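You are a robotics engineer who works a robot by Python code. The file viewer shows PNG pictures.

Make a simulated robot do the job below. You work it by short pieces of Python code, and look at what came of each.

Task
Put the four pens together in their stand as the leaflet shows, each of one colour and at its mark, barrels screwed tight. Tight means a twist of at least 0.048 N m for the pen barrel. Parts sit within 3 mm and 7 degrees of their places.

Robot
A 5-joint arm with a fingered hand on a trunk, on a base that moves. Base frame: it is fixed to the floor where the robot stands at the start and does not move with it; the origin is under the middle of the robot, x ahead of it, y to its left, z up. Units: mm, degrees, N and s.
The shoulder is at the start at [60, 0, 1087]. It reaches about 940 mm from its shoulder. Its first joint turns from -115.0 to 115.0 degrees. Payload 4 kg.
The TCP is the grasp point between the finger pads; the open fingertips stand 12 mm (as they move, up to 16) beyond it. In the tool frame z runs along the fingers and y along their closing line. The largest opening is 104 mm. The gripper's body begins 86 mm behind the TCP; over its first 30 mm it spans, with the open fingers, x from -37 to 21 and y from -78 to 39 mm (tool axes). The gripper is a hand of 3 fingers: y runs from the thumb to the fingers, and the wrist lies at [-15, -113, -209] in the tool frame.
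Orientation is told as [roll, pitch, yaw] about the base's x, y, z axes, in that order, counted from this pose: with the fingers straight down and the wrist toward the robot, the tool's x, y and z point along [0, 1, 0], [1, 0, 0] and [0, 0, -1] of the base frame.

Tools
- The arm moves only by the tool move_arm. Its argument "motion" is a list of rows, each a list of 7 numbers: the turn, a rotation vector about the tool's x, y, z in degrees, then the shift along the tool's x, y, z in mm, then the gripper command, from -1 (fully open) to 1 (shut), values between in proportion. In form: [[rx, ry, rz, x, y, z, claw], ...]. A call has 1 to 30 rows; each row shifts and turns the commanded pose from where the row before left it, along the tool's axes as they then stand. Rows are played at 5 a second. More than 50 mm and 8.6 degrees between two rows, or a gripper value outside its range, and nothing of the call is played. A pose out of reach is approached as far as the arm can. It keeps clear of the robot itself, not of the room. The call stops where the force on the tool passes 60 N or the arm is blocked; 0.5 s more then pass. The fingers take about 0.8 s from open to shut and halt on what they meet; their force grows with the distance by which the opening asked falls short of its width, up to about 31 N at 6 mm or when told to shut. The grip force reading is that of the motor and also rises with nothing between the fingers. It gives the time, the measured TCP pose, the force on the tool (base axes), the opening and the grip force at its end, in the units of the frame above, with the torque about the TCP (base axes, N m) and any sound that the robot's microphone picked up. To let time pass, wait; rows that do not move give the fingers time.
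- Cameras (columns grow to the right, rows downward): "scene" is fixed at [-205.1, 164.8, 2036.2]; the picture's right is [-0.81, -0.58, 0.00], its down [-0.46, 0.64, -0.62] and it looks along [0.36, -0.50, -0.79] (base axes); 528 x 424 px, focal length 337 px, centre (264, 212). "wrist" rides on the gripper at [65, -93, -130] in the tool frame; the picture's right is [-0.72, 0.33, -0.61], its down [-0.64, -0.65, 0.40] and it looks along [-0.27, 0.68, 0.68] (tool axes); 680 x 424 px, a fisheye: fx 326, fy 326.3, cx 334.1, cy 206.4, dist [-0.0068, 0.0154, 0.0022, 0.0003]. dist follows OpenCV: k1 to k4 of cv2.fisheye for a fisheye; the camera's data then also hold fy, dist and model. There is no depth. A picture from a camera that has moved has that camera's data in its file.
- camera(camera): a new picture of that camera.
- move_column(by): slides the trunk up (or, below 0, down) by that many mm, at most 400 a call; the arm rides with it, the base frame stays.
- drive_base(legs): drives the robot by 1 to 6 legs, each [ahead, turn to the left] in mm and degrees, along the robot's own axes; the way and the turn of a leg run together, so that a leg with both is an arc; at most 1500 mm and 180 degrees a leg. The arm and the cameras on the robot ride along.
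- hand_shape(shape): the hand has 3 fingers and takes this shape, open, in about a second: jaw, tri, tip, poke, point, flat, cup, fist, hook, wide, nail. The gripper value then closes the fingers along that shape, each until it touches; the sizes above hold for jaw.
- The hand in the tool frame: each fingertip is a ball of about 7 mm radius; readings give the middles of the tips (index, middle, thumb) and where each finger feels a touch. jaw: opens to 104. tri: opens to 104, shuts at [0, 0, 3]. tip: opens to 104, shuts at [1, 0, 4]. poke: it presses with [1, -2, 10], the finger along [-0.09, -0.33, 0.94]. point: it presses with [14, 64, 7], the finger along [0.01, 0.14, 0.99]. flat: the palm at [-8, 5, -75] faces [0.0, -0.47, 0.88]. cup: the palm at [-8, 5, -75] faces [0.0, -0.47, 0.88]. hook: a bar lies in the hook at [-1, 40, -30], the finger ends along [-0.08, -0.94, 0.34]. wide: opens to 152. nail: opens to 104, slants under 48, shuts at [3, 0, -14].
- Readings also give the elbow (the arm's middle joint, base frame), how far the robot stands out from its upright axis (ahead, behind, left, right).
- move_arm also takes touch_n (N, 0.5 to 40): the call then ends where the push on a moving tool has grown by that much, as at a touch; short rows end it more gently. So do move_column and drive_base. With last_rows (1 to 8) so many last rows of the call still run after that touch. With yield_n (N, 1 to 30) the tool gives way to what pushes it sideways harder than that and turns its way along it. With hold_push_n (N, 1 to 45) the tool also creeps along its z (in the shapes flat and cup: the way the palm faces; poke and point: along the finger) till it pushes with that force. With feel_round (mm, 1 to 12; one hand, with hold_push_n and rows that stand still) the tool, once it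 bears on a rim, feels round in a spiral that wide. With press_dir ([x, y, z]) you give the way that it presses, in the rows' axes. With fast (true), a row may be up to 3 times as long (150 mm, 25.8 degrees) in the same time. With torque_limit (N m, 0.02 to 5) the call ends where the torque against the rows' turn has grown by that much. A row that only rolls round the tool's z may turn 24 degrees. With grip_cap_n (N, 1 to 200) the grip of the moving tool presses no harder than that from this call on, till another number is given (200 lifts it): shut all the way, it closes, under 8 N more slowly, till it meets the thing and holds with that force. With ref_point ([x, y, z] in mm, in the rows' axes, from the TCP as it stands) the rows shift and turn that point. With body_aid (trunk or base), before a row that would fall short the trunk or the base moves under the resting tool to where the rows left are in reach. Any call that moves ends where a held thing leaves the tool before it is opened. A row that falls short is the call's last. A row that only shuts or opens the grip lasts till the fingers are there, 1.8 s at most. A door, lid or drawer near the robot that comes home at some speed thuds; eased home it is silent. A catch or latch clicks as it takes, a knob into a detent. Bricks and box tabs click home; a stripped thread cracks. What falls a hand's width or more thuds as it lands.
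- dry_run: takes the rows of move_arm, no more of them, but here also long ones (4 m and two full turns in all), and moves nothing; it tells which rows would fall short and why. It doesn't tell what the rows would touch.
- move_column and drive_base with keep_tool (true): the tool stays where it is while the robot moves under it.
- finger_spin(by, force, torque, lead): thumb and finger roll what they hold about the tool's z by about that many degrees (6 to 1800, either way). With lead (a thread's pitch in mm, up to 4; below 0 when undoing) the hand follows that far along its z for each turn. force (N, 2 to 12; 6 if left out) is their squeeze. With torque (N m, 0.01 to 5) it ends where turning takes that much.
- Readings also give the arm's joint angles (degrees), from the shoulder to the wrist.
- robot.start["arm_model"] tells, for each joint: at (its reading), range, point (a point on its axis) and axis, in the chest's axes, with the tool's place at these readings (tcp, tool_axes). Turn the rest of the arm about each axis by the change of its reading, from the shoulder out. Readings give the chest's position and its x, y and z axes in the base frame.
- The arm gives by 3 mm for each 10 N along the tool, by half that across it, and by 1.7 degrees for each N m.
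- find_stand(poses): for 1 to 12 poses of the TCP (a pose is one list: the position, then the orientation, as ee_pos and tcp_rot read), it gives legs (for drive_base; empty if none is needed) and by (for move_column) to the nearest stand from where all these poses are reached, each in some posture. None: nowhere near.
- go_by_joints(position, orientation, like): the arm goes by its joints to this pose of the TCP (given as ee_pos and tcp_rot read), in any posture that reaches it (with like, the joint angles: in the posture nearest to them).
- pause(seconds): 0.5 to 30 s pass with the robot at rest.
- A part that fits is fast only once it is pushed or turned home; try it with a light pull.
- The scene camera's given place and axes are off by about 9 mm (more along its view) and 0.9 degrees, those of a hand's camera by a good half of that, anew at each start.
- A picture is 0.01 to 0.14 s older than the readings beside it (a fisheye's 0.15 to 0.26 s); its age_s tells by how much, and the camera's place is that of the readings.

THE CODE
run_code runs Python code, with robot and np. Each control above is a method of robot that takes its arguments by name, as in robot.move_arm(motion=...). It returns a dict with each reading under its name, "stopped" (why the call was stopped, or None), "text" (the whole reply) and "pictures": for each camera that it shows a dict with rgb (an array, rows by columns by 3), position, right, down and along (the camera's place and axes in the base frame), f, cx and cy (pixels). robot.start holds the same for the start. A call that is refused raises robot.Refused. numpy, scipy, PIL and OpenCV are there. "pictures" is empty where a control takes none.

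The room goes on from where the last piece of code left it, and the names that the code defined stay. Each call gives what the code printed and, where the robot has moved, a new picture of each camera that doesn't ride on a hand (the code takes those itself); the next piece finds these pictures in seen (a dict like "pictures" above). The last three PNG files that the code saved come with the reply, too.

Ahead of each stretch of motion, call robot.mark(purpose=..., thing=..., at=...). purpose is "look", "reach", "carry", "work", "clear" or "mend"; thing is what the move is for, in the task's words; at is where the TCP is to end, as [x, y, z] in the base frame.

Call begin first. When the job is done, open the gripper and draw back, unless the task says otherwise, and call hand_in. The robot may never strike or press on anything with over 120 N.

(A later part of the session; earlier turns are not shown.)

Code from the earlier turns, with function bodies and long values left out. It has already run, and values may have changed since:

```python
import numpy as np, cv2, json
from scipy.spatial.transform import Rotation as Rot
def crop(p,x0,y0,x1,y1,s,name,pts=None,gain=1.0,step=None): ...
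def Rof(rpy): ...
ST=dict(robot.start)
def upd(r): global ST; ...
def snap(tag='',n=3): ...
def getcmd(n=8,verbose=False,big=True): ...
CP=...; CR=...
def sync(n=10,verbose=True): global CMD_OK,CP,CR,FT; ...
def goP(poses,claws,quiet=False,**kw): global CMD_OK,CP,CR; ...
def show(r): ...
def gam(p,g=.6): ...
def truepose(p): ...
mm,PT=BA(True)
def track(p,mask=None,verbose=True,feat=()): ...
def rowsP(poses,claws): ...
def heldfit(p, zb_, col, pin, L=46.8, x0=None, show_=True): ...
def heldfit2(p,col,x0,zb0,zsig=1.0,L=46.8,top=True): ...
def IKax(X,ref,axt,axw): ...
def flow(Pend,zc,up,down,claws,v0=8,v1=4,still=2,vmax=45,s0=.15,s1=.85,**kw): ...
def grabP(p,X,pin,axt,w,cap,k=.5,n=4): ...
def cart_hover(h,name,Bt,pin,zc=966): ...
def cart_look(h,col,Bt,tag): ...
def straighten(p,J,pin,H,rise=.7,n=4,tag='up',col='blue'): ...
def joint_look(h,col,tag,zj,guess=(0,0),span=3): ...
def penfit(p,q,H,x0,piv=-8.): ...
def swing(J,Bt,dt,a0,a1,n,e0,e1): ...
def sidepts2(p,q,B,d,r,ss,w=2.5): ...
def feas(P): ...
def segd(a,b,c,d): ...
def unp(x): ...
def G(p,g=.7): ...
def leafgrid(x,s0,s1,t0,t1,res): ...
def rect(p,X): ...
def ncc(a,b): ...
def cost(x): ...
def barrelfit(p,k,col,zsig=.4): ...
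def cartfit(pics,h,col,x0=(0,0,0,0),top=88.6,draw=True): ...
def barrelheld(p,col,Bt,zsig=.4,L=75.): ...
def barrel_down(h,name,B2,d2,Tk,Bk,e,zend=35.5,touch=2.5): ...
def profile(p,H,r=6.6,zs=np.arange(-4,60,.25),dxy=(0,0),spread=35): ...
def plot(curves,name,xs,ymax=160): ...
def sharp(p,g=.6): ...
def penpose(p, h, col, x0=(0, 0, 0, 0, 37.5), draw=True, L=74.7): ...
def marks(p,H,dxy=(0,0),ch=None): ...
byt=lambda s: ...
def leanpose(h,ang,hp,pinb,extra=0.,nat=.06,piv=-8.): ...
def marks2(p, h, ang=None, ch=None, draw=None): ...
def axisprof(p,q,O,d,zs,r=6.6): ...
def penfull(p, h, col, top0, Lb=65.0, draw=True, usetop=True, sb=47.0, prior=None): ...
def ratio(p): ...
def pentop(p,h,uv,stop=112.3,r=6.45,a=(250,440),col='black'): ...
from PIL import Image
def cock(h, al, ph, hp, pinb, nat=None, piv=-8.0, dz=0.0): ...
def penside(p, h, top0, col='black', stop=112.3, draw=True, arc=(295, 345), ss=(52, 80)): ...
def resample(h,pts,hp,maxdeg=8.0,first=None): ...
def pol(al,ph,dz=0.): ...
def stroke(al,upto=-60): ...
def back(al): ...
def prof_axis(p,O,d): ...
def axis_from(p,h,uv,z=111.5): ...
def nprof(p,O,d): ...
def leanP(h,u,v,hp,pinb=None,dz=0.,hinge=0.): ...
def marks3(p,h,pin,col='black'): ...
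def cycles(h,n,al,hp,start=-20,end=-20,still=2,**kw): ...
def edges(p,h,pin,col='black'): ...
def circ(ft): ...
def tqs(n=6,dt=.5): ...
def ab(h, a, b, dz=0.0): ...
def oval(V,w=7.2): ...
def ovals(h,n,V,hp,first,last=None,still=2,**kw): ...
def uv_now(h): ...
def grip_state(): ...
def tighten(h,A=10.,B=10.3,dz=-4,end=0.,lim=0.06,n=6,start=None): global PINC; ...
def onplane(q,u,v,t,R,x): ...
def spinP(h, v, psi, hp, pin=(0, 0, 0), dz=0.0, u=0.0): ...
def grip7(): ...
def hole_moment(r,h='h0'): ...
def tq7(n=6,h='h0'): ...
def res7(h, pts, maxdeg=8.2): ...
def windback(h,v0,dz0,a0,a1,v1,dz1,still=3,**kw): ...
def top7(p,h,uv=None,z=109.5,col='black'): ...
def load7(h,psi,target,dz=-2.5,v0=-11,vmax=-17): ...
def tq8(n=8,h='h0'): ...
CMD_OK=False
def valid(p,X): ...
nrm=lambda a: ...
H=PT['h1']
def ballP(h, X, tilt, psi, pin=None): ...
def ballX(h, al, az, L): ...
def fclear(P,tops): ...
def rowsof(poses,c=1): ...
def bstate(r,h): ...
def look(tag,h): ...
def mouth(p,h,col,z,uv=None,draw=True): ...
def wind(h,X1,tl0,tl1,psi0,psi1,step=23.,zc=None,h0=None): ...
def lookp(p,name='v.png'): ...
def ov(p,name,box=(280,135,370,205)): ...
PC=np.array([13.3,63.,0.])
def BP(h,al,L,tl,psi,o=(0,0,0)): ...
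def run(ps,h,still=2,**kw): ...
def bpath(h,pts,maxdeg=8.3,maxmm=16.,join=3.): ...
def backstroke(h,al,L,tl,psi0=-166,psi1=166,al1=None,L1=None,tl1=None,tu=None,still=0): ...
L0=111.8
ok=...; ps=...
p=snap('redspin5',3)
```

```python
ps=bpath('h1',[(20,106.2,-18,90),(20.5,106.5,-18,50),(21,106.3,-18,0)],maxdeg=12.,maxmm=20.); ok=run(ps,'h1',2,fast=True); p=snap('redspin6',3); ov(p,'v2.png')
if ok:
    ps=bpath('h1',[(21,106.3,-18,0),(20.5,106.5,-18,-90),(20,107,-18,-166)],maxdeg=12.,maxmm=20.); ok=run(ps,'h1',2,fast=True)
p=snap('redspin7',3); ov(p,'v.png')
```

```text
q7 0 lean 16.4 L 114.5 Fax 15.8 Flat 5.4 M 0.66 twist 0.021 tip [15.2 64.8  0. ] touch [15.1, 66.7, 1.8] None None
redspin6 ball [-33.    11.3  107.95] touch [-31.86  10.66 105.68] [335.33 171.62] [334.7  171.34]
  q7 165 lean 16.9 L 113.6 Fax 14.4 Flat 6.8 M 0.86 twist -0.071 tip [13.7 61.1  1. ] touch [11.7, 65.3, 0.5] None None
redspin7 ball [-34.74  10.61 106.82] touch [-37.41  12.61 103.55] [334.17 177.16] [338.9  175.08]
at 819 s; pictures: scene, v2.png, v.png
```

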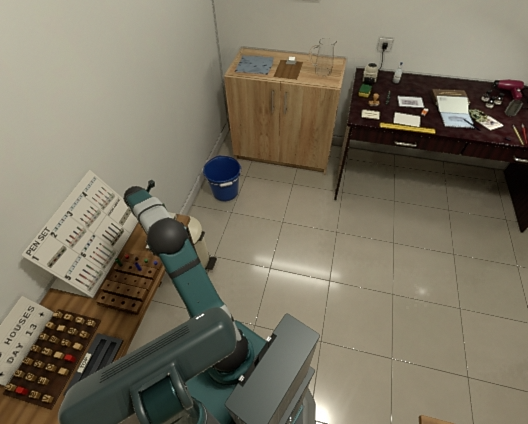

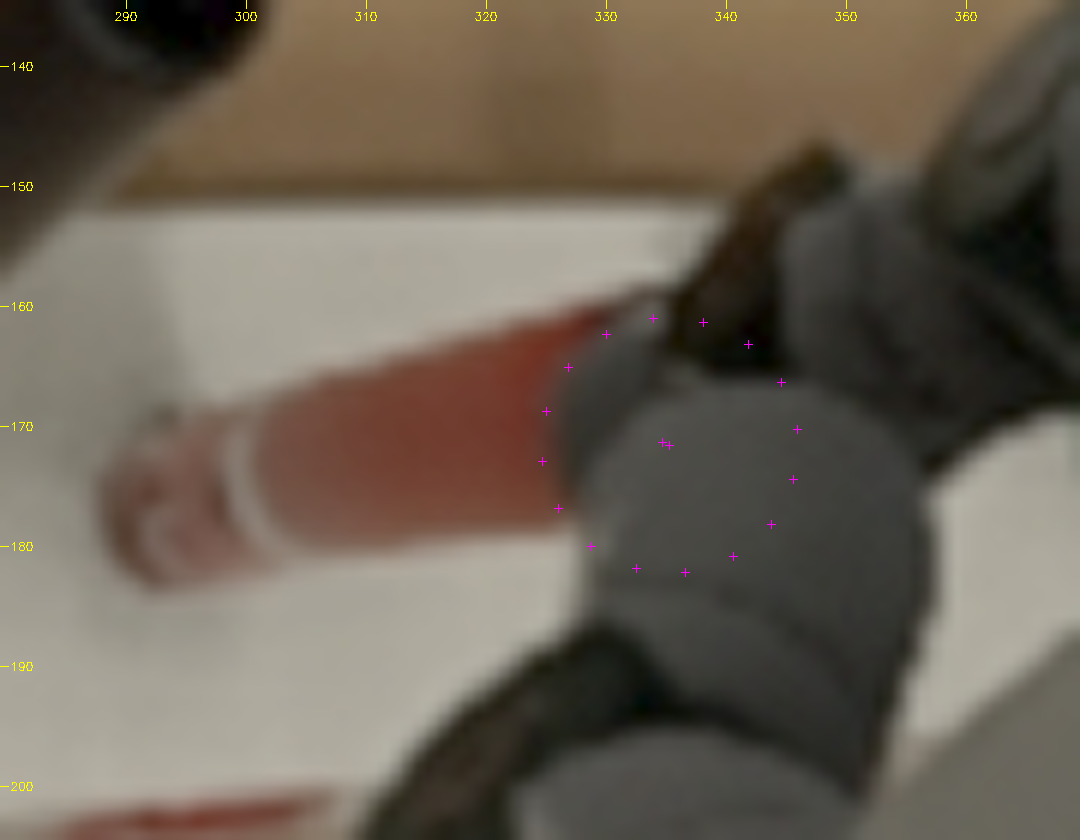

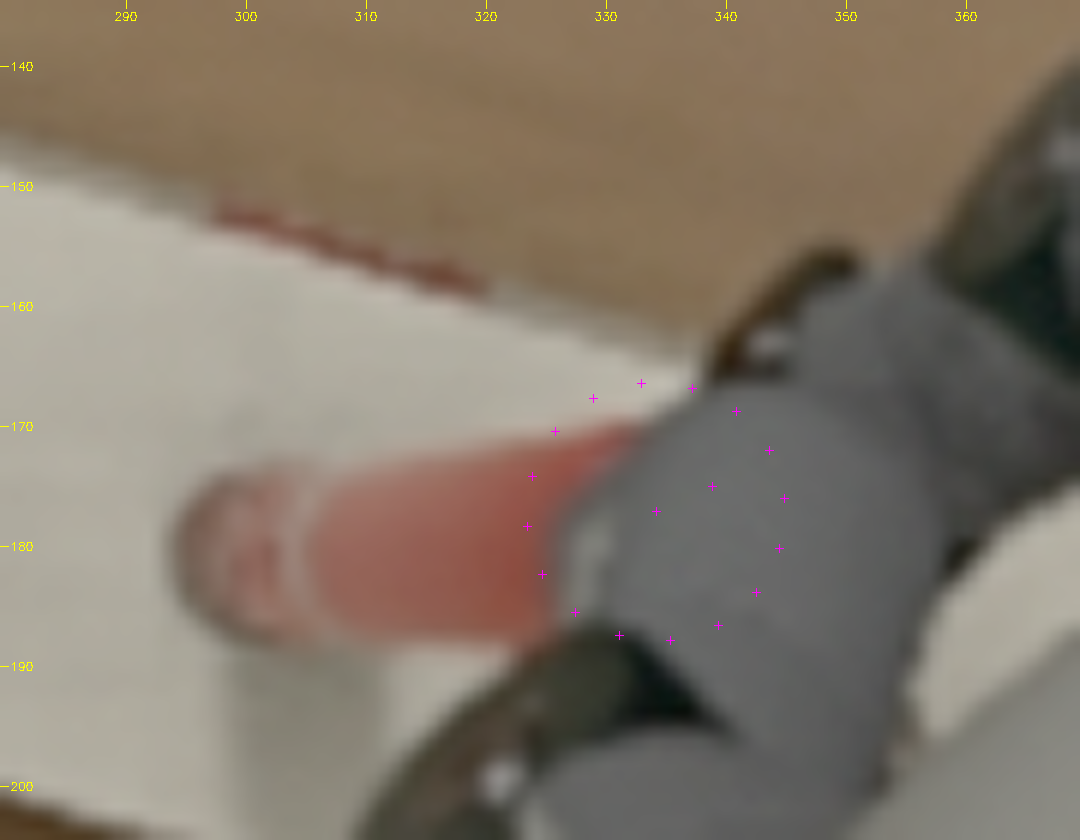

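```python
L0=110.8
ps=backstroke('h1',20,107,-18,al1=19,L1=105.5,tl1=-17,tu=-13); print(len(ps)); ok=run(ps,'h1',1,fast=True)
p=snap('redlean8',3); ov(p,'v3.png')
if ok:
    ps=bpath('h1',[(19,105.5,-17,166),(21,105.3,-18,120),(22.5,104.6,-19,0)],maxdeg=13.,maxmm=20.); ok=run(ps,'h1',2,fast=True); p=snap('redspin8',3); ov(p,'v2.png')
if ok:
    ps=bpath('h1',[(22.5,104.6,-19,0),(21.5,104.8,-18,-90),(20,105.3,-18,-166)],maxdeg=13.,maxmm=20.); ok=run(ps,'h1',2,fast=True); p=snap('redspin9',3); ov(p,'v.png')
```

```text
21
  q7 -166 lean 13.8 L 114.1 Fax 16.3 Flat 5.7 M 0.61 twist -0.037 tip [13.1 55.6  4.1] touch [14.2, 58.2, 4.9] None None
redlean8 ball [-27.93   5.95 109.19] touch [-29.2    5.68 106.56] [329.07 185.02] [328.47 182.02]
  q7 0 lean 15.8 L 115.8 Fax 17.5 Flat 4.8 M 0.56 twist 0.065 tip [15.4 67.2 -2.4] touch [17.0, 68.2, -1.0] None None
redspin8 ball [-30.93   9.98 108.42] touch [-29.71  11.18 106.8 ] [338.57 167.6 ] [336.   166.12]
  q7 165 lean 16.9 L 114.9 Fax 15.9 Flat 6.6 M 0.79 twist 0.032 tip [12.5 60.5  0.7] touch [12.1, 63.7, 2.1] None None
redspin9 ball [-34.48  10.76 107.05] touch [-35.21  10.95 103.62] [335.48 178.73] [336.18 177.22]
at 831 s; pictures: scene, v3.png, v2.png, v.png
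```

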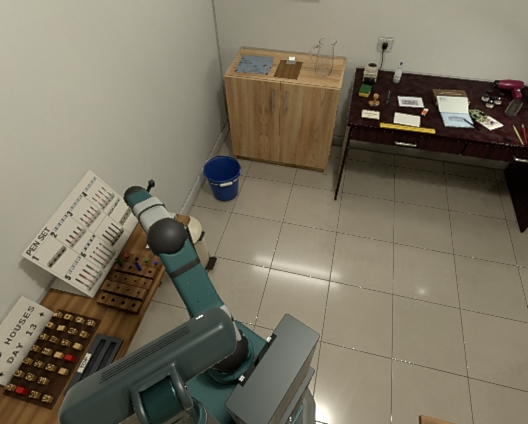

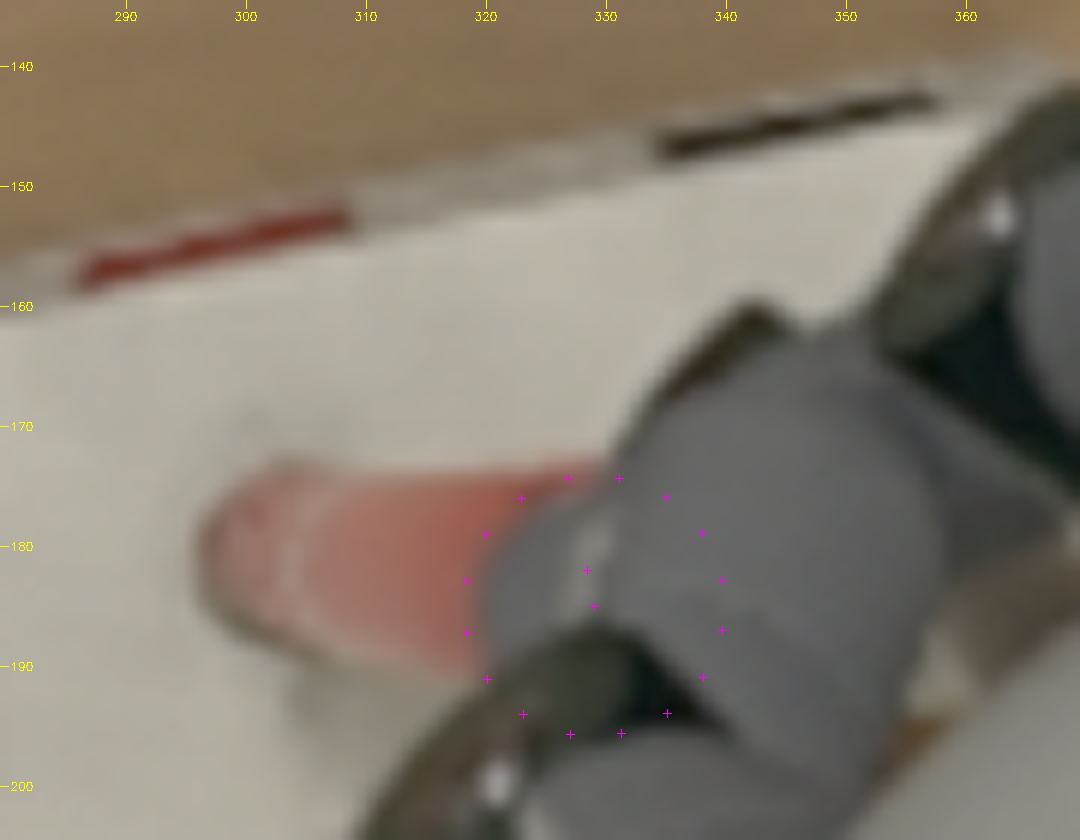

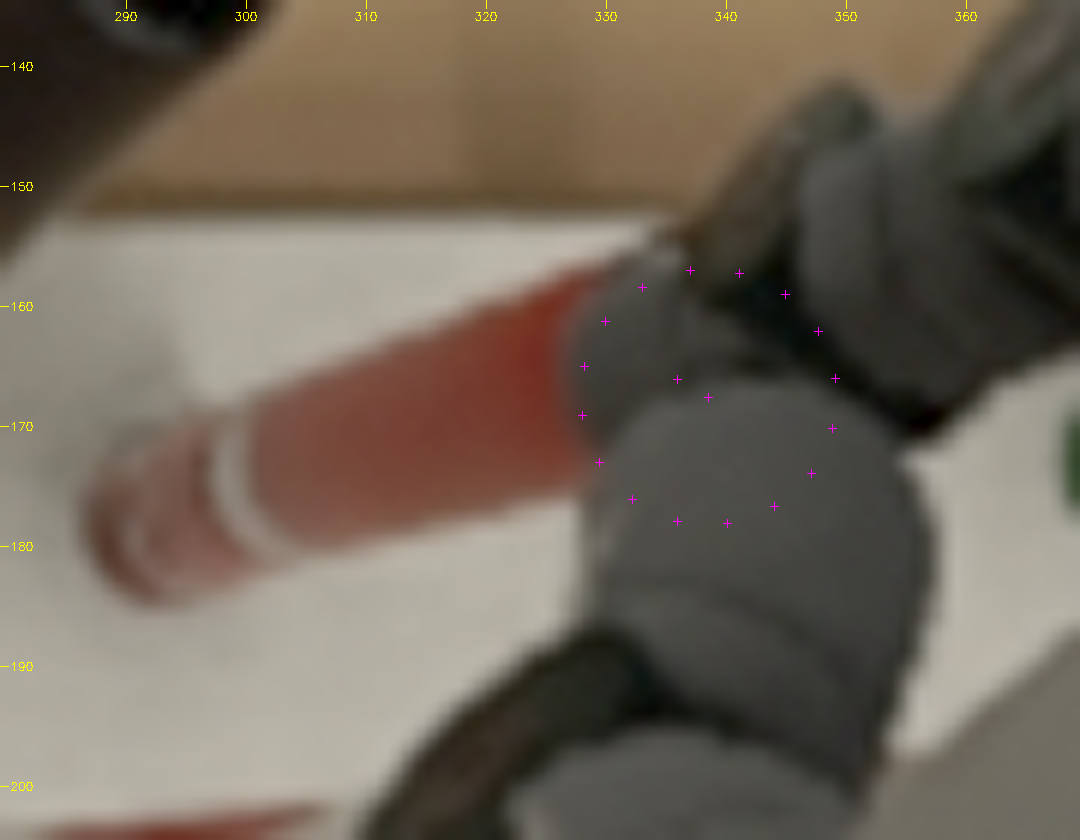

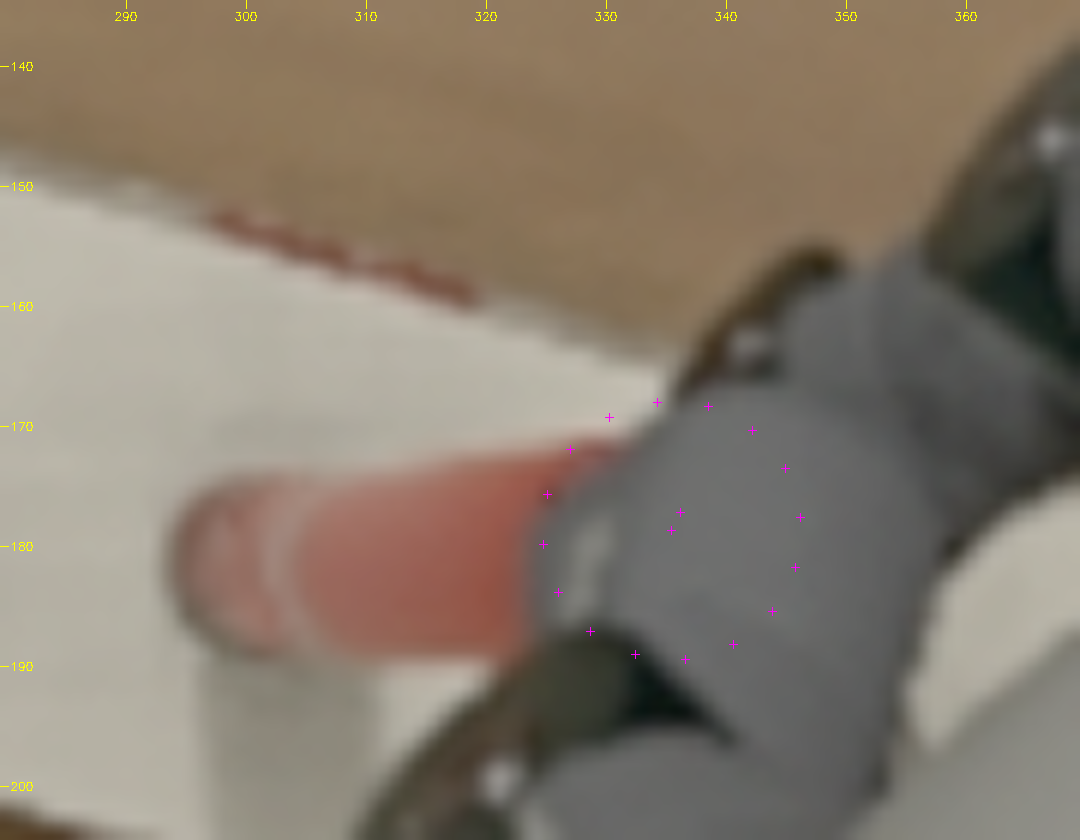

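```python
def goR(poses,c,ref,**kw):
    global CP,CR,CMD_OK
    p,R=CP,CR;rows=[]
    for q,Rn in poses:
        rows.append([*map(float,Rot.from_matrix(R.T@Rn).as_rotvec(degrees=True)),*map(float,R.T@(q+Rn@ref-p-R@ref)),float(c)]);p,R=np.array(q,float),Rn
    r=upd(robot.move_arm(motion=rows,ref_point=[float(v) for v in ref],**kw)); CP,CR=p,R
    if r['stopped']: sync(verbose=False)
    return r
L0=110.5
ps=[BP('h1',al,L,tl,-166) for al,L,tl in ((17,106,-17),(13,106.6,-16),(9,107.2,-15),(5,107.6,-14),(2.5,107.8,-13))]
T0=ST['torque']; r=goR(ps,1,PC,torque_limit=.2); bstate(r,'h1'); print(T0,r['torque']); show(r)
a,b,_=getcmd(10); print(a-CP)
```

```text
q7 166 lean 8.1 L 114.3 Fax 16.1 Flat 1.9 M 0.24 twist -0.019 tip [14.7 70.6 -4.6] touch [13.9, 73.8, -3.7] None None
[-0.17, 0.51, 0.0] [-0.09, 0.9, -0.07]
    fingertips: [[14.7, 70.6, -4.6], [-10.4, -7.0, -57.7], [18.1, 30.7, -26.8]] | touch: [[13.9, 73.8, -3.7], -, -]
[ 0.97 -0.34  0.47]
at 833 s; pictures: scene
```

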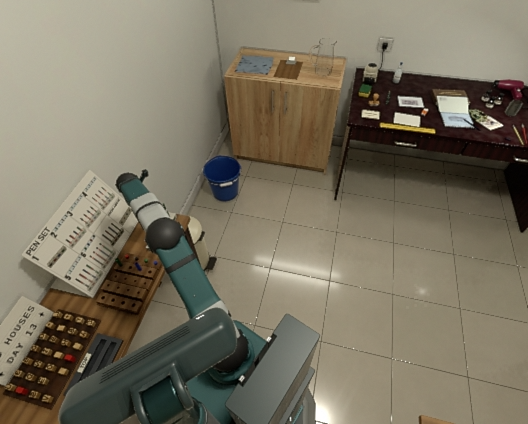

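```python
for i in range(3):
    r=upd(robot.pause(seconds=.5)); bstate(r,'h1')
```

```text
q7 165 lean 4.9 L 114.1 Fax 14.3 Flat 0.7 M 0.14 twist -0.003 tip [15.3 64.8 -1.1] touch [13.1, 70.8, -1.1] None None
  q7 165 lean 2.8 L 114.0 Fax 12.2 Flat 0.5 M 0.02 twist -0.004 tip [12.2 61.3 -0.2] touch [11.4, 66.8, -0.6] None None
  q7 165 lean 2.6 L 112.9 Fax 11.9 Flat 0.7 M 0.07 twist 0.010 tip [13.5 62.1  0.9] touch [12.3, 65.4, 0.9] None None
at 835 s; pictures: scene
```

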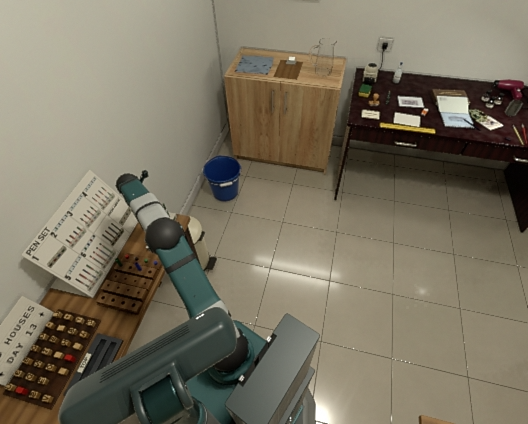

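```python
L0=113
ps=[BP('h1',al,L,tl,-166) for al,L,tl in ((2,109,-12.2),(1.5,110.2,-11.4),(1,111.4,-10.6),(1,112.2,-9.8))]
T0=ST['torque']; r=goR(ps,1,PC,torque_limit=.15); bstate(r,'h1'); print(T0,r['torque']); show(r)
```

```text
q7 166 lean 1.7 L 112.7 Fax 4.3 Flat 0.8 M 0.10 twist 0.013 tip [13.5 65.6 -0.6] touch [13.2, 68.1, -0.3] None None
[-0.1, 0.54, -0.01] [-0.05, 0.18, 0.01]
    fingertips: [[13.5, 65.6, -0.6], [-10.4, -7.0, -57.7], [18.1, 30.7, -26.8]] | touch: [[13.2, 68.1, -0.3], -, -]
at 836 s; pictures: scene
```

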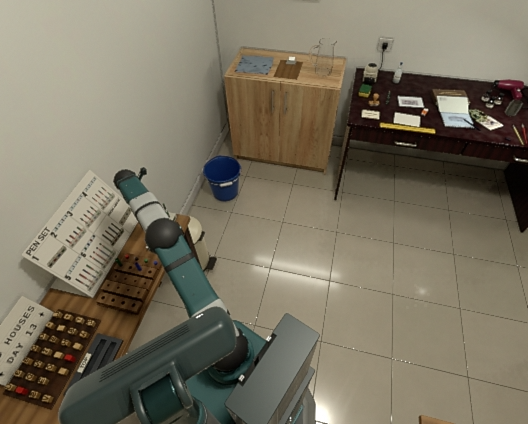

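```python
L0=111.5
ps=bpath('h1',[(1,112.2,-9.8,-166),(1.5,111,-12,-140),(1.5,109.5,-13,30),(2,108,-13,65),(6,106.5,-16,78),(20.5,105.3,-18,78)],maxdeg=22.,maxmm=20.)
ok=run(ps,'h1',6,fast=True)
for i in range(2): r=upd(robot.pause(seconds=.5)); bstate(r,'h1')
```

```text
q7 -77 lean 18.2 L 114.9 Fax 16.6 Flat 7.0 M 0.79 twist -0.099 tip [14.1 61.   0.5] touch [14.7, 64.9, 1.1] None None
  q7 -77 lean 18.4 L 115.2 Fax 16.8 Flat 7.0 M 0.82 twist -0.034 tip [14.1 61.   0.5] touch [15.0, 63.6, 1.1] None None
  q7 -77 lean 18.4 L 114.6 Fax 17.3 Flat 7.2 M 0.85 twist -0.046 tip [13.8 61.1  1.5] touch [15.1, 64.0, 2.3] None None
at 841 s; pictures: scene
```

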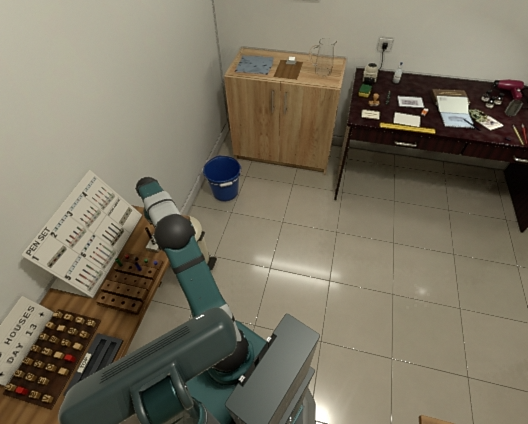

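```python
def twist(h,n=6):
    out=[]
    for i in range(n):
        r=upd(robot.pause(seconds=.5)); F=np.array(r['mean force']); R=Rof(r['tcp_rot']); t=np.array(r['ee_pos']); c=np.array(r['fingertips'][0]); v=t+R@c-PT[h]+[0,0,8]; d=v/np.linalg.norm(v)
        Tb=np.array(r['torque'])-np.cross(R@c/1000,F); out.append([Tb@d,F@d,np.linalg.norm(F-(F@d)*d),np.array(r['torque'])@d,np.cross(R@c/1000,F)@d])
    out=np.array(out); print('twist',out[:,0].round(3),'mean %.3f'%out[:,0].mean(),'Fax %.1f Flat %.1f Traw %.3f rxF %.3f'%tuple(out[:,1:].mean(0))); return out[:,0].mean()
twist('h1',4)
ps=[BP('h1',20.5,105.3,-18,psi) for psi in (76,74,72,70,68,66)]
r=goR(ps,1,PC,torque_limit=.09); bstate(r,'h1'); show(r); twist('h1',6)
```

```text
twist [ 0.01 -0.02 -0.   -0.04] mean -0.013 Fax 17.8 Flat 6.7 Traw -0.343 rxF -0.330
  q7 -65 lean 17.3 L 114.2 Fax 18.1 Flat 5.3 M 0.58 twist -0.073 tip [14.4 63.6 -0.9] touch [16.3, 66.1, 1.4] None None
    fingertips: [[14.4, 63.6, -0.9], [-10.4, -7.0, -57.7], [18.1, 30.7, -26.8]] | touch: [[16.3, 66.1, 1.4], -, -]
twist [ 0.   -0.03  0.   -0.01 -0.04  0.  ] mean -0.011 Fax 18.4 Flat 6.0 Traw -0.280 rxF -0.269
at 848 s; pictures: scene
```

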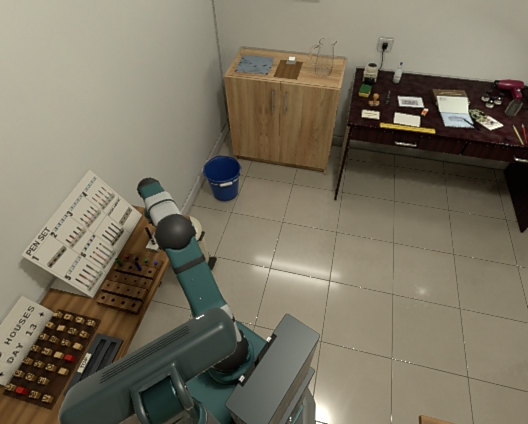

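```python
ps=[BP('h1',21.5,105.1,-18,psi) for psi in (64,61,58,55,52,49)]
r=goR(ps,1,PC,torque_limit=.05); bstate(r,'h1'); show(r); print(r['torque'])
```

```text
q7 -48 lean 16.9 L 113.3 Fax 18.9 Flat 4.7 M 0.57 twist -0.062 tip [13.8 63.7  1.2] touch [14.7, 64.8, 1.2] None None
    fingertips: [[13.8, 63.7, 1.2], [-10.4, -7.0, -57.7], [18.1, 30.7, -26.8]] | touch: [[14.7, 64.8, 1.2], -, -]
[0.56, -0.98, 0.03]
at 850 s; pictures: scene
```

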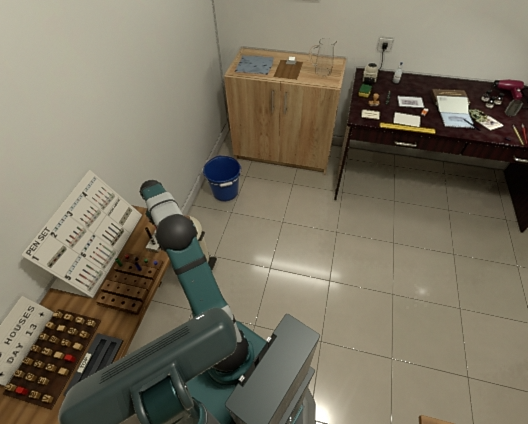

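```python
ps=bpath('h1',[(21.5,105.1,-18,49),(24,104.3,-19.5,25),(24.5,104.2,-20,0),(24,104.3,-20,-60)],maxdeg=5.)
r=goR(ps,1,PC,torque_limit=.05); bstate(r,'h1'); show(r); print(r['torque']); twist('h1',3)
```

```text
q7 25 lean 17.3 L 117.3 Fax 6.7 Flat 5.1 M 0.64 twist -0.017 tip [13.1 61.4  0.6] touch [12.0, 62.8, 5.9] stopped in row 16: the torque grew by the amount asked; the commanded pose is now the measured one None
    fingertips: [[13.1, 61.4, 0.6], [-10.4, -7.0, -57.7], [18.1, 30.7, -26.8]] | touch: [[12.0, 62.8, 5.9], -, -] | stopped in row 16: the torque grew by the amount asked; the commanded pose is now the measured one
[-0.23, -0.46, 0.12]
twist [-0.02  0.03 -0.  ] mean 0.002 Fax 5.9 Flat 4.9 Traw 0.169 rxF 0.167
at 855 s; pictures: scene
```

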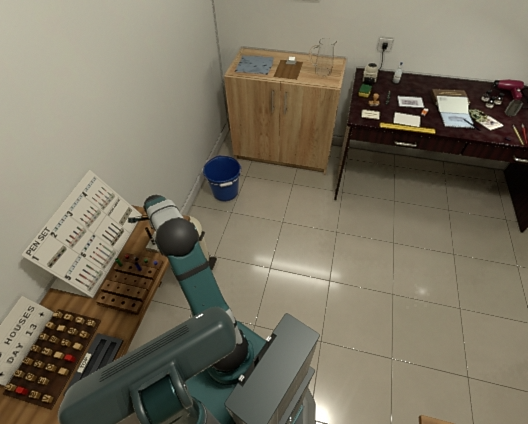

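```python
sync(); L0=112
ps=bpath('h1',[(20,112,-20,-25),(14,109,-17,-25),(6,108.5,-14,-25),(1.5,109,-13,-25)],maxdeg=3.,maxmm=14.,join=2.); print(len(ps))
ps+=[ps[-1]]*3+[BP('h1',.5,L,-13,-25) for L in (111,113.5,116.5,120,121)]
robot.mark(purpose='clear',thing='red pen barrel',at=[float(v) for v in ps[-1][0]])
r=goP(ps+[ps[-1]]*2,1,quiet=True); bstate(r,'h1'); p=snap('redout',4); track(p); crop(gam(p,.6),250,100,400,220,7,'v.png')
t,R=truepose(p); print('ball true',t+R@np.array(ST['fingertips'][0])-H,'cmd',CP+CR@PC-H)
Image.fromarray(cv2.resize(gam(p,.6),None,fx=2,fy=2,interpolation=cv2.INTER_CUBIC)).save('v2.png')
```

```text
cmd [ 584.53 -203.02  950.14] [  9.8   16.08 -44.72] tips [ 13.96  63.04   0.07 -10.11  -6.88 -58.09  18.04  31.01 -26.88] rms 0.25
6
  q7 25 lean 1.2 L 122.7 Fax 0.0 Flat 0.2 M 0.07 twist -0.010 tip [13.1 62.7 -0.8] touch None None None
track dp [-0.6  -0.7  -1.25 -0.01  0.02 -0.05] {'back': 98, 'front': 42, 'left': 23}
ball true [ -2.56  -1.79 120.85] cmd [ -1.59  -1.41 121.  ]
at 858 s; pictures: scene, v.png, v2.png
```

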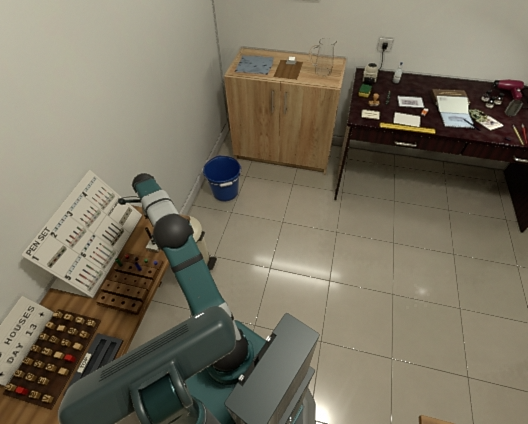

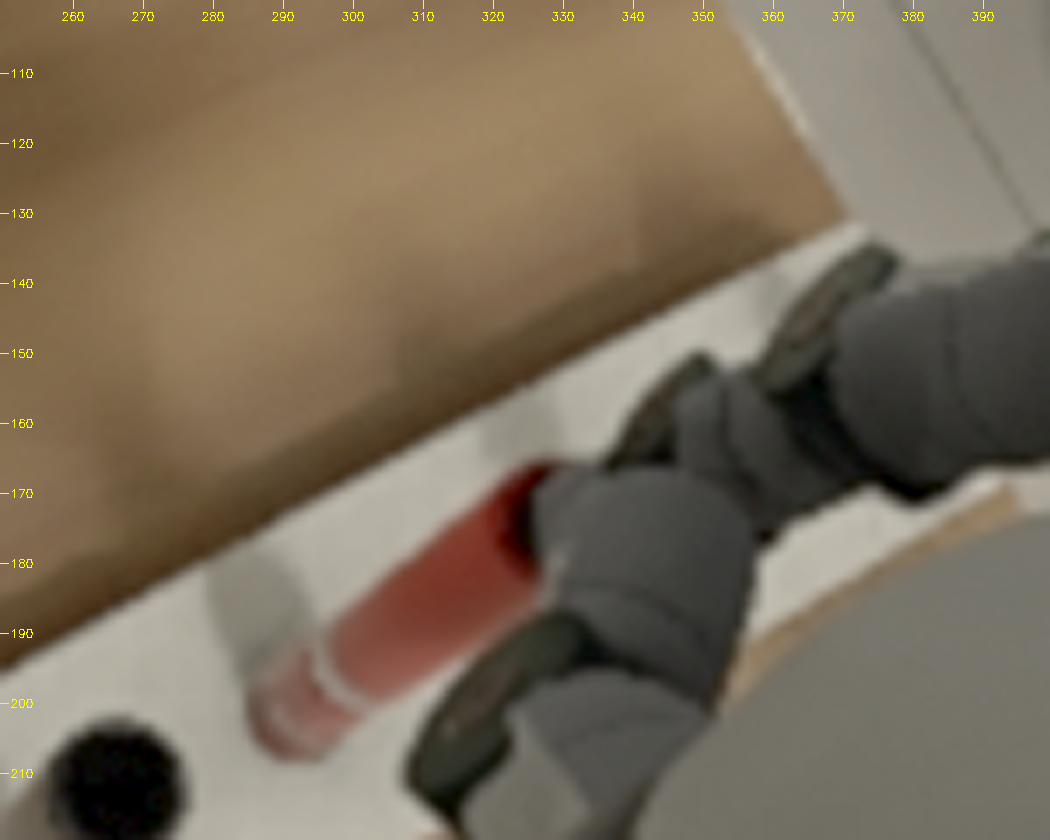

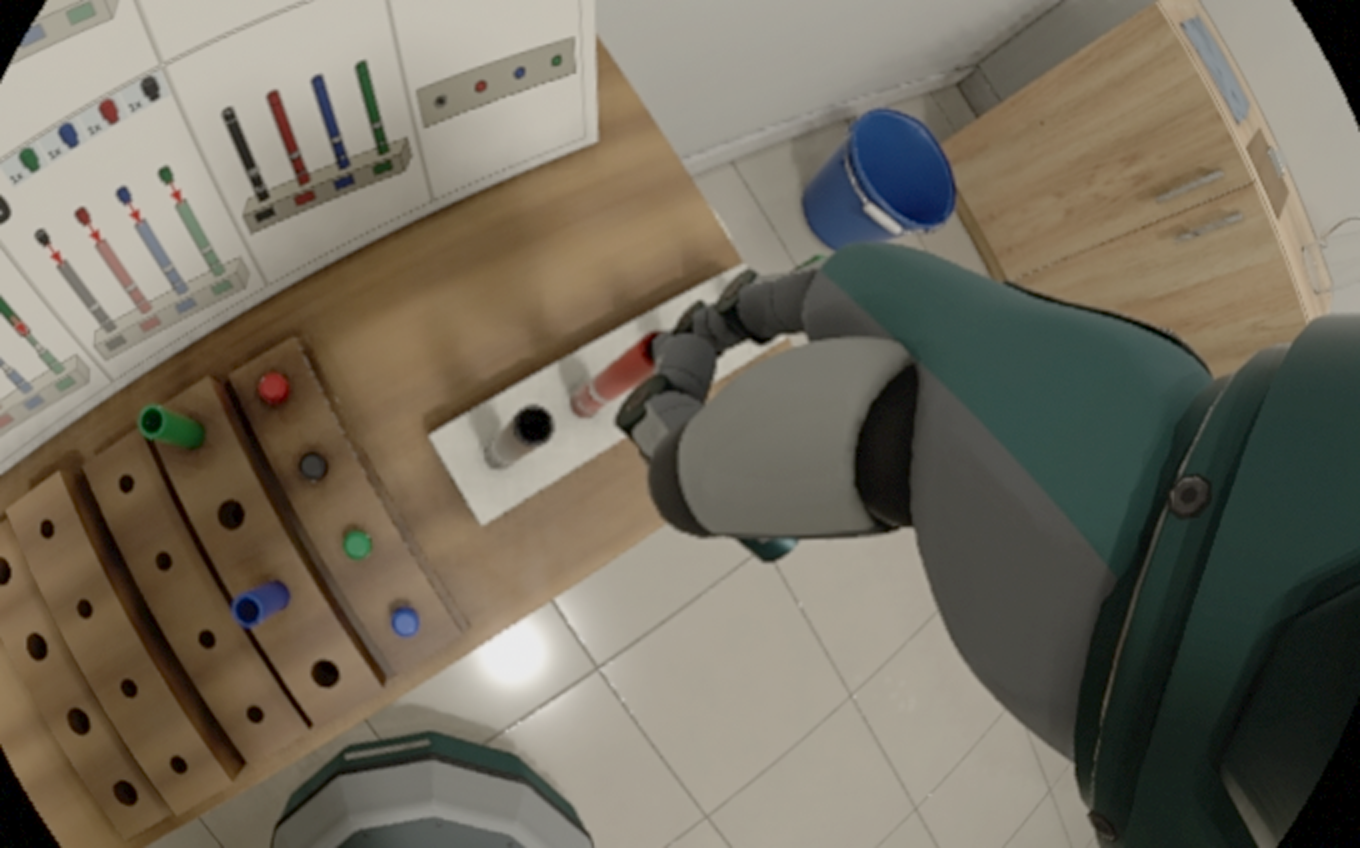

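```python
T0m=mouth(p,'h0','black',109.5,draw=False)
H=PT['h0']
ps=[BP('h1',.5,125,-13,-20)]; CPs,CRs=CP,CR; CP,CR=ps[0]
ps+=wind('h0',T0m+[-.5,-1.2,15],-13,-12,-20,166,zc=H[2]+132); CP,CR=CPs,CRs; ps+=[ps[-1]]*3
robot.mark(purpose='reach',thing='black pen barrel',at=[float(v) for v in ps[-1][0]])
r=goP(ps,1,fast=True,quiet=True); bstate(r,'h0')
def ballnow(tag,h):
    p=snap(tag,4); track(p); t,R=truepose(p); b=t+R@PC-PT[h]; c=CP+CR@PC-PT[h]; print('ball true',b,'finger',ST['fingertips'][0],'cmd',c); lookp(p); return p,b-c
p,e=ballnow('blackhover','h0')
```

```text
h0 mouth [ -0.39  -0.63 109.5 ]
  q7 -166 lean 1.5 L 124.9 Fax 0.2 Flat 0.1 M 0.06 twist -0.025 tip [13.1 62.7 -0.8] touch None None None
track dp [ 0.5   1.33 -1.06  0.02 -0.01  0.07] {'back': 80, 'front': 98, 'left': 17}
ball true [ -1.28  -1.54 122.65] finger [13.1, 62.7, -0.8] cmd [ -0.89  -1.83 124.5 ]
at 861 s; pictures: scene, v.png
```

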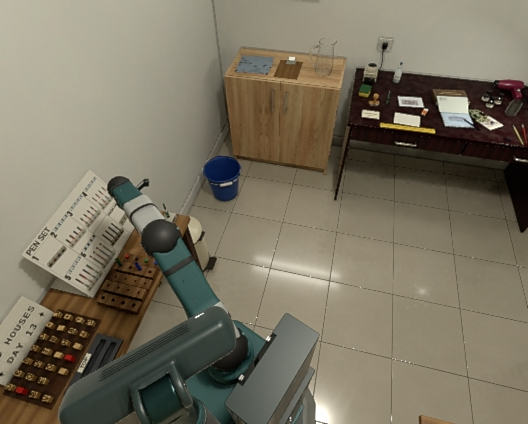

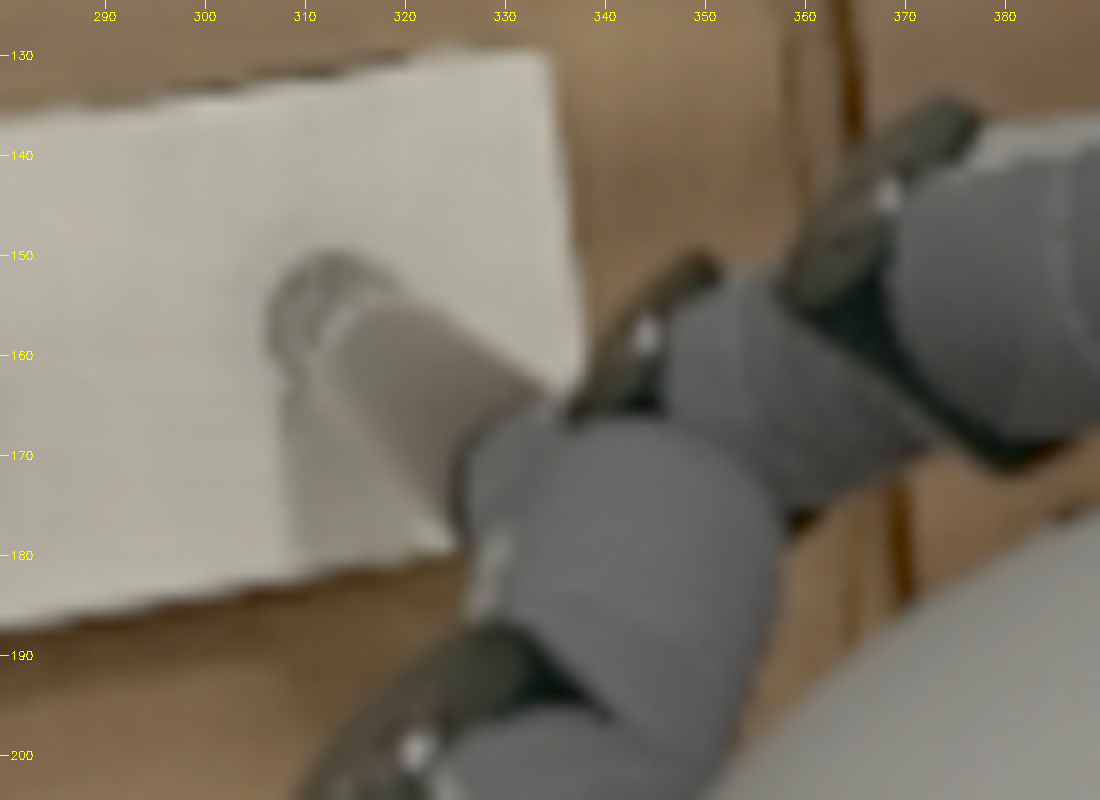

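```python
OFF=np.array([.3,-.4,0]); L0=112
ps=[BP('h0',0,L,-12,166) for L in (120,116,113,110.5,109)]; ps+=[ps[-1]]
robot.mark(purpose='work',thing='black pen barrel',at=[float(v) for v in BP('h0',20,105,-18,-166)[0]])
r=goP(ps,1,quiet=True); Fa,M=bstate(r,'h0')
if Fa>2:
    ps=bpath('h0',[(0,109,-12,166),(6,106.8,-14,166),(19,105.8,-17,166)],maxmm=18); run(ps,'h0',2)
p=snap('blacklean',3); lookp(p)
```

```text
q7 -166 lean 0.9 L 115.1 Fax 8.8 Flat 1.3 M 0.21 twist 0.063 tip [13.9 59.7  1.2] touch [16.0, 64.9, 1.1] None None
  q7 -166 lean 10.1 L 115.0 Fax 10.8 Flat 11.8 M 1.46 twist 0.006 tip [11.9 52.6  2.9] touch [13.9, 58.2, 2.8] None None
at 865 s; pictures: scene, v.png
```

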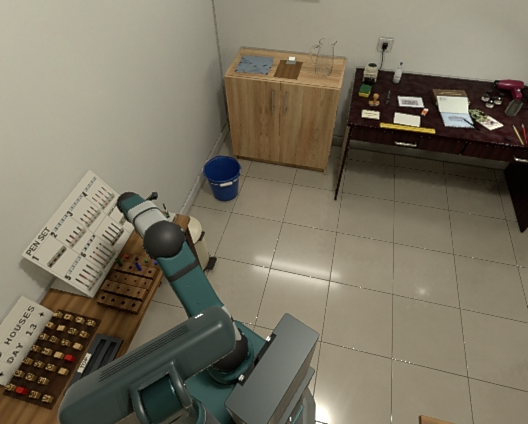

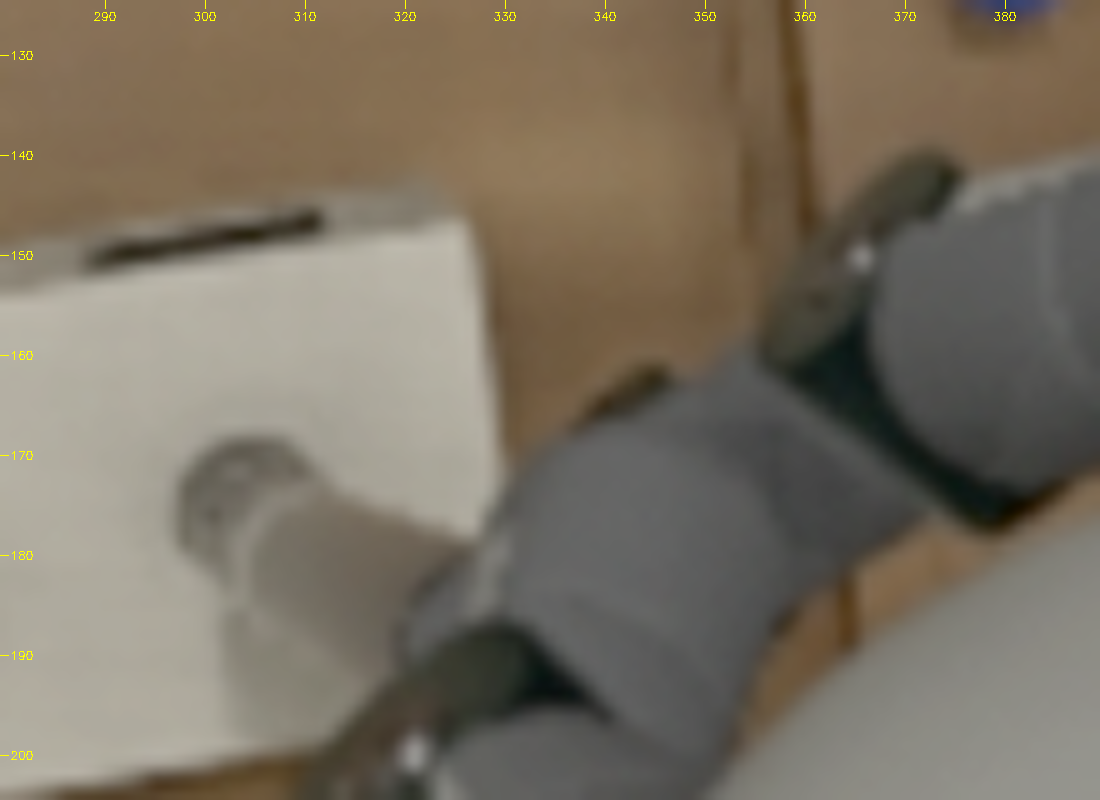

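```python
ps=bpath('h0',[(19,105.8,-17,166),(14,105.8,-13,164),(13,105.8,-12,150),(13,105.6,-12,80)],maxdeg=12.,maxmm=20.); ok=run(ps,'h0',2,fast=True)
p=snap('blackspin1',3); lookp(p)
```

```text
q7 -78 lean 9.4 L 113.6 Fax 20.2 Flat 9.1 M 1.14 twist -0.037 tip [15.  69.  -3.3] touch [16.8, 72.0, -2.1] None None
at 867 s; pictures: scene, v.png
```

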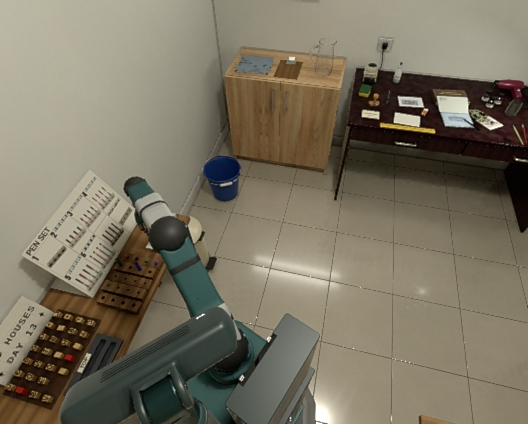

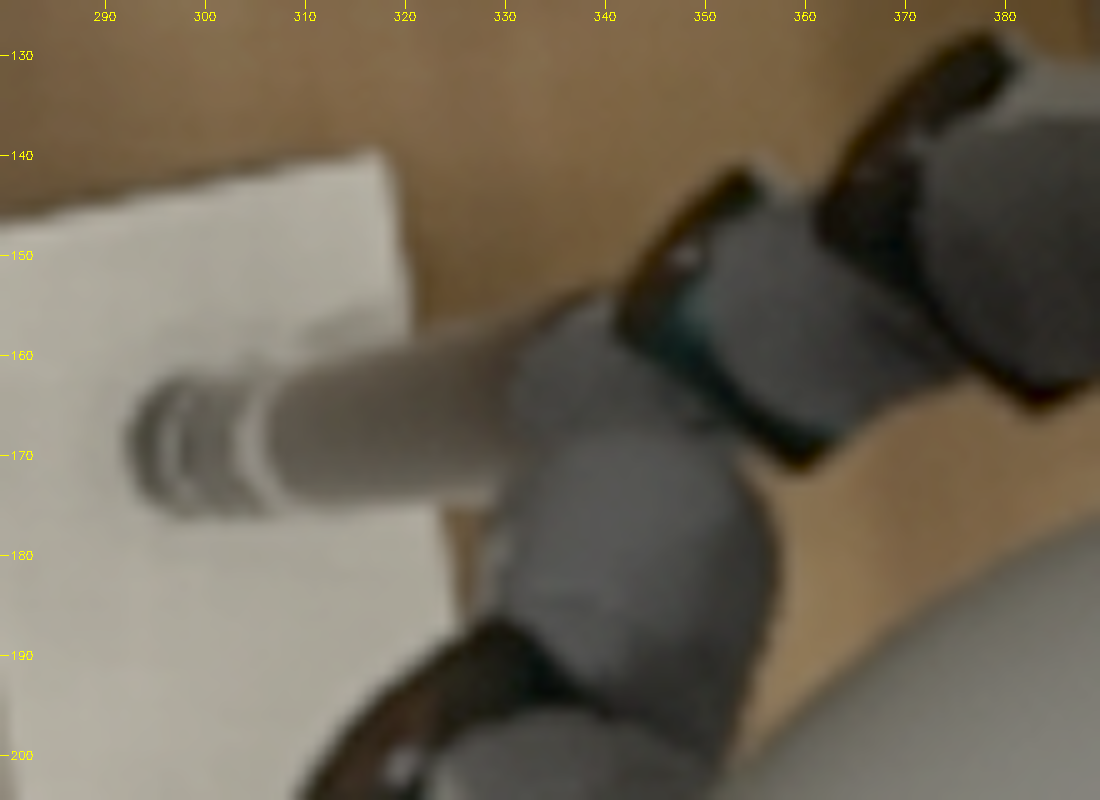

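```python
ps=bpath('h0',[(13,105.6,-12,80),(15,105.2,-12,20),(15,105.2,-12,-30)],maxdeg=13.,maxmm=20.); ok=run(ps,'h0',1,fast=True)
if ok:
    ps=bpath('h0',[(15,105.2,-12,-30),(13.5,105.5,-12,-100),(13,105.6,-12,-166)],maxdeg=13.,maxmm=20.); ok=run(ps,'h0',2,fast=True)
p=snap('blackspin2',3); lookp(p)
def Ltrue(p,h):
    track(p,verbose=False); t,R=truepose(p); v=t+R@np.array(p['st']['fingertips'][0])-PT[h]+[0,0,8]; al=np.arccos(v[2]/np.linalg.norm(v)); print(p['tag'],'L %.1f lean %.1f  L-rise %.1f'%(np.linalg.norm(v)-8,np.degrees(al),np.linalg.norm(v)-8-7*np.sin(al)))
for t in ('blacklean','blackspin1','blackspin2'): Ltrue(byt(t),'h0')
for t in ('redlean2','redspin2','redspin3','redlean3','redspin4','redspin5','redspin6','redspin7','redlean8','redspin8','redspin9'): Ltrue(byt(t),'h1')
```

```text
q7 30 lean 9.4 L 113.0 Fax 11.1 Flat 8.1 M 0.89 twist 0.088 tip [18.4 62.8  0.1] touch [15.7, 65.5, 1.4] None None
  q7 165 lean 7.9 L 115.1 Fax 12.8 Flat 8.2 M 1.06 twist 0.008 tip [11.  57.1  1.9] touch [8.5, 62.8, 1.9] None None
blacklean L 112.6 lean 11.1  L-rise 111.2
blackspin1 L 112.5 lean 9.3  L-rise 111.3
blackspin2 L 112.8 lean 8.4  L-rise 111.8
redlean2 L 118.8 lean 14.6  L-rise 117.1
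redspin2 L 118.7 lean 12.9  L-rise 117.1
redspin3 L 117.9 lean 13.9  L-rise 116.2
redlean3 L 114.6 lean 12.2  L-rise 113.1
redspin4 L 114.7 lean 13.0  L-rise 113.2
redspin5 L 114.3 lean 17.5  L-rise 112.2
redspin6 L 113.1 lean 16.7  L-rise 111.1
redspin7 L 112.4 lean 17.6  L-rise 110.3
redlean8 L 112.6 lean 13.7  L-rise 111.0
redspin8 L 112.9 lean 15.6  L-rise 111.0
redspin9 L 112.6 lean 17.4  L-rise 110.5
at 873 s; pictures: scene, v.png
```

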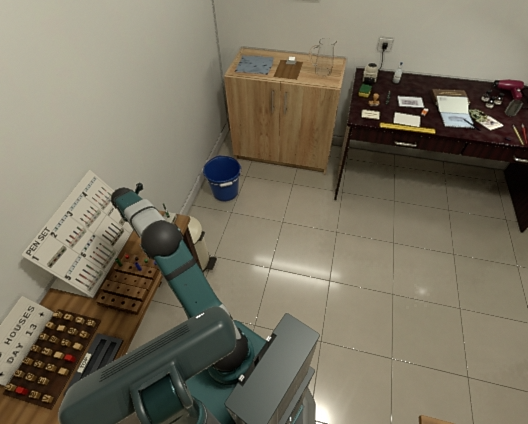

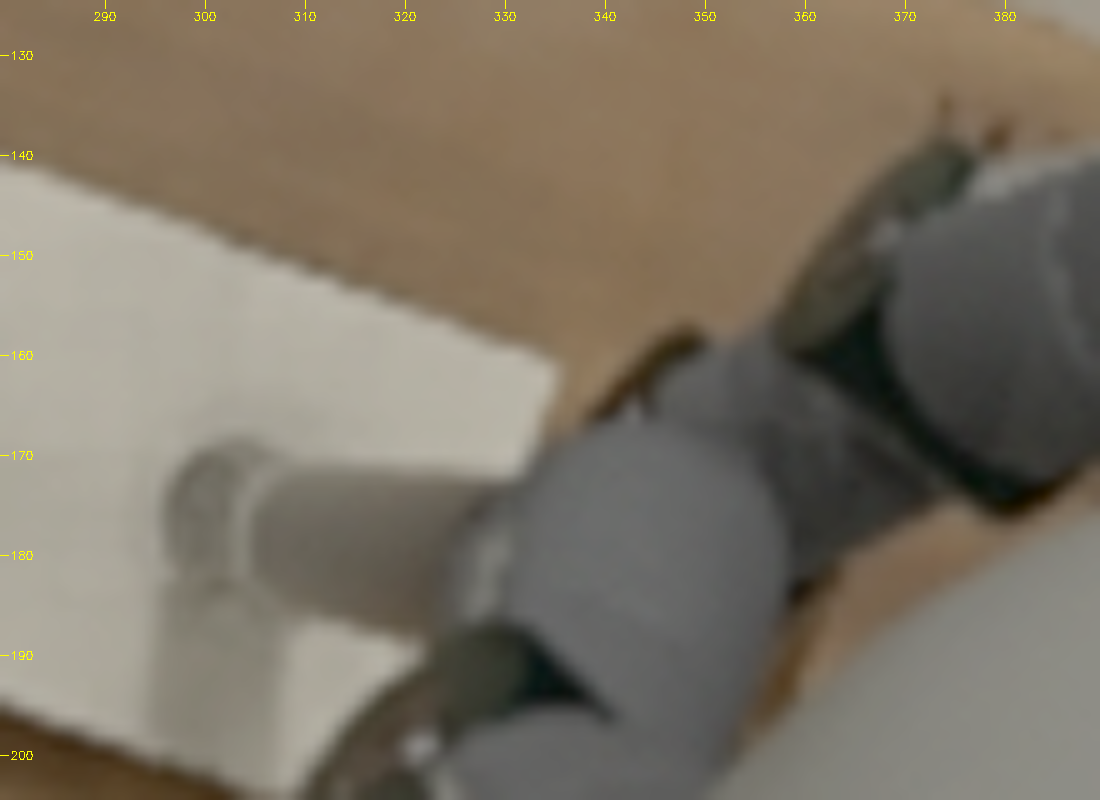

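```python
def liftoff(h,al,L,tl,psi,name,Lend=123):
    ps=bpath(h,[(al,L,tl,psi),(5,L0-3.2,tl,psi),(0,L0-2.6,tl,psi)],maxmm=16.); ps+=[ps[-1]]*3+[BP(h,0,x,tl,psi) for x in (L0-1,L0+1.5,L0+5,Lend)]
    robot.mark(purpose='clear',thing=name,at=[float(v) for v in ps[-1][0]]); r=goP(ps,1,quiet=True); bstate(r,h)
liftoff('h0',13,105.6,-12,-166,'black pen barrel')
r=upd(robot.hand_shape(shape='poke'))
p=snap('blackfree',4); track(p); T0m=mouth(p,'h0','black',109.5); Image.fromarray(cv2.resize(gam(p,.6),None,fx=2,fy=2,interpolation=cv2.INTER_CUBIC)).save('v2.png')
```

```text
q7 166 lean 0.8 L 122.0 Fax -0.2 Flat 0.7 M 0.12 twist -0.022 tip [14.6 64.1  0.5] touch None None None
track dp [ 0.34 -0.46 -0.82 -0.   -0.01 -0.04] {'back': 78, 'front': 98, 'left': 8}
h0 mouth [ -0.82  -1.67 109.5 ]
at 877 s; pictures: scene, v.png, v2.png
```

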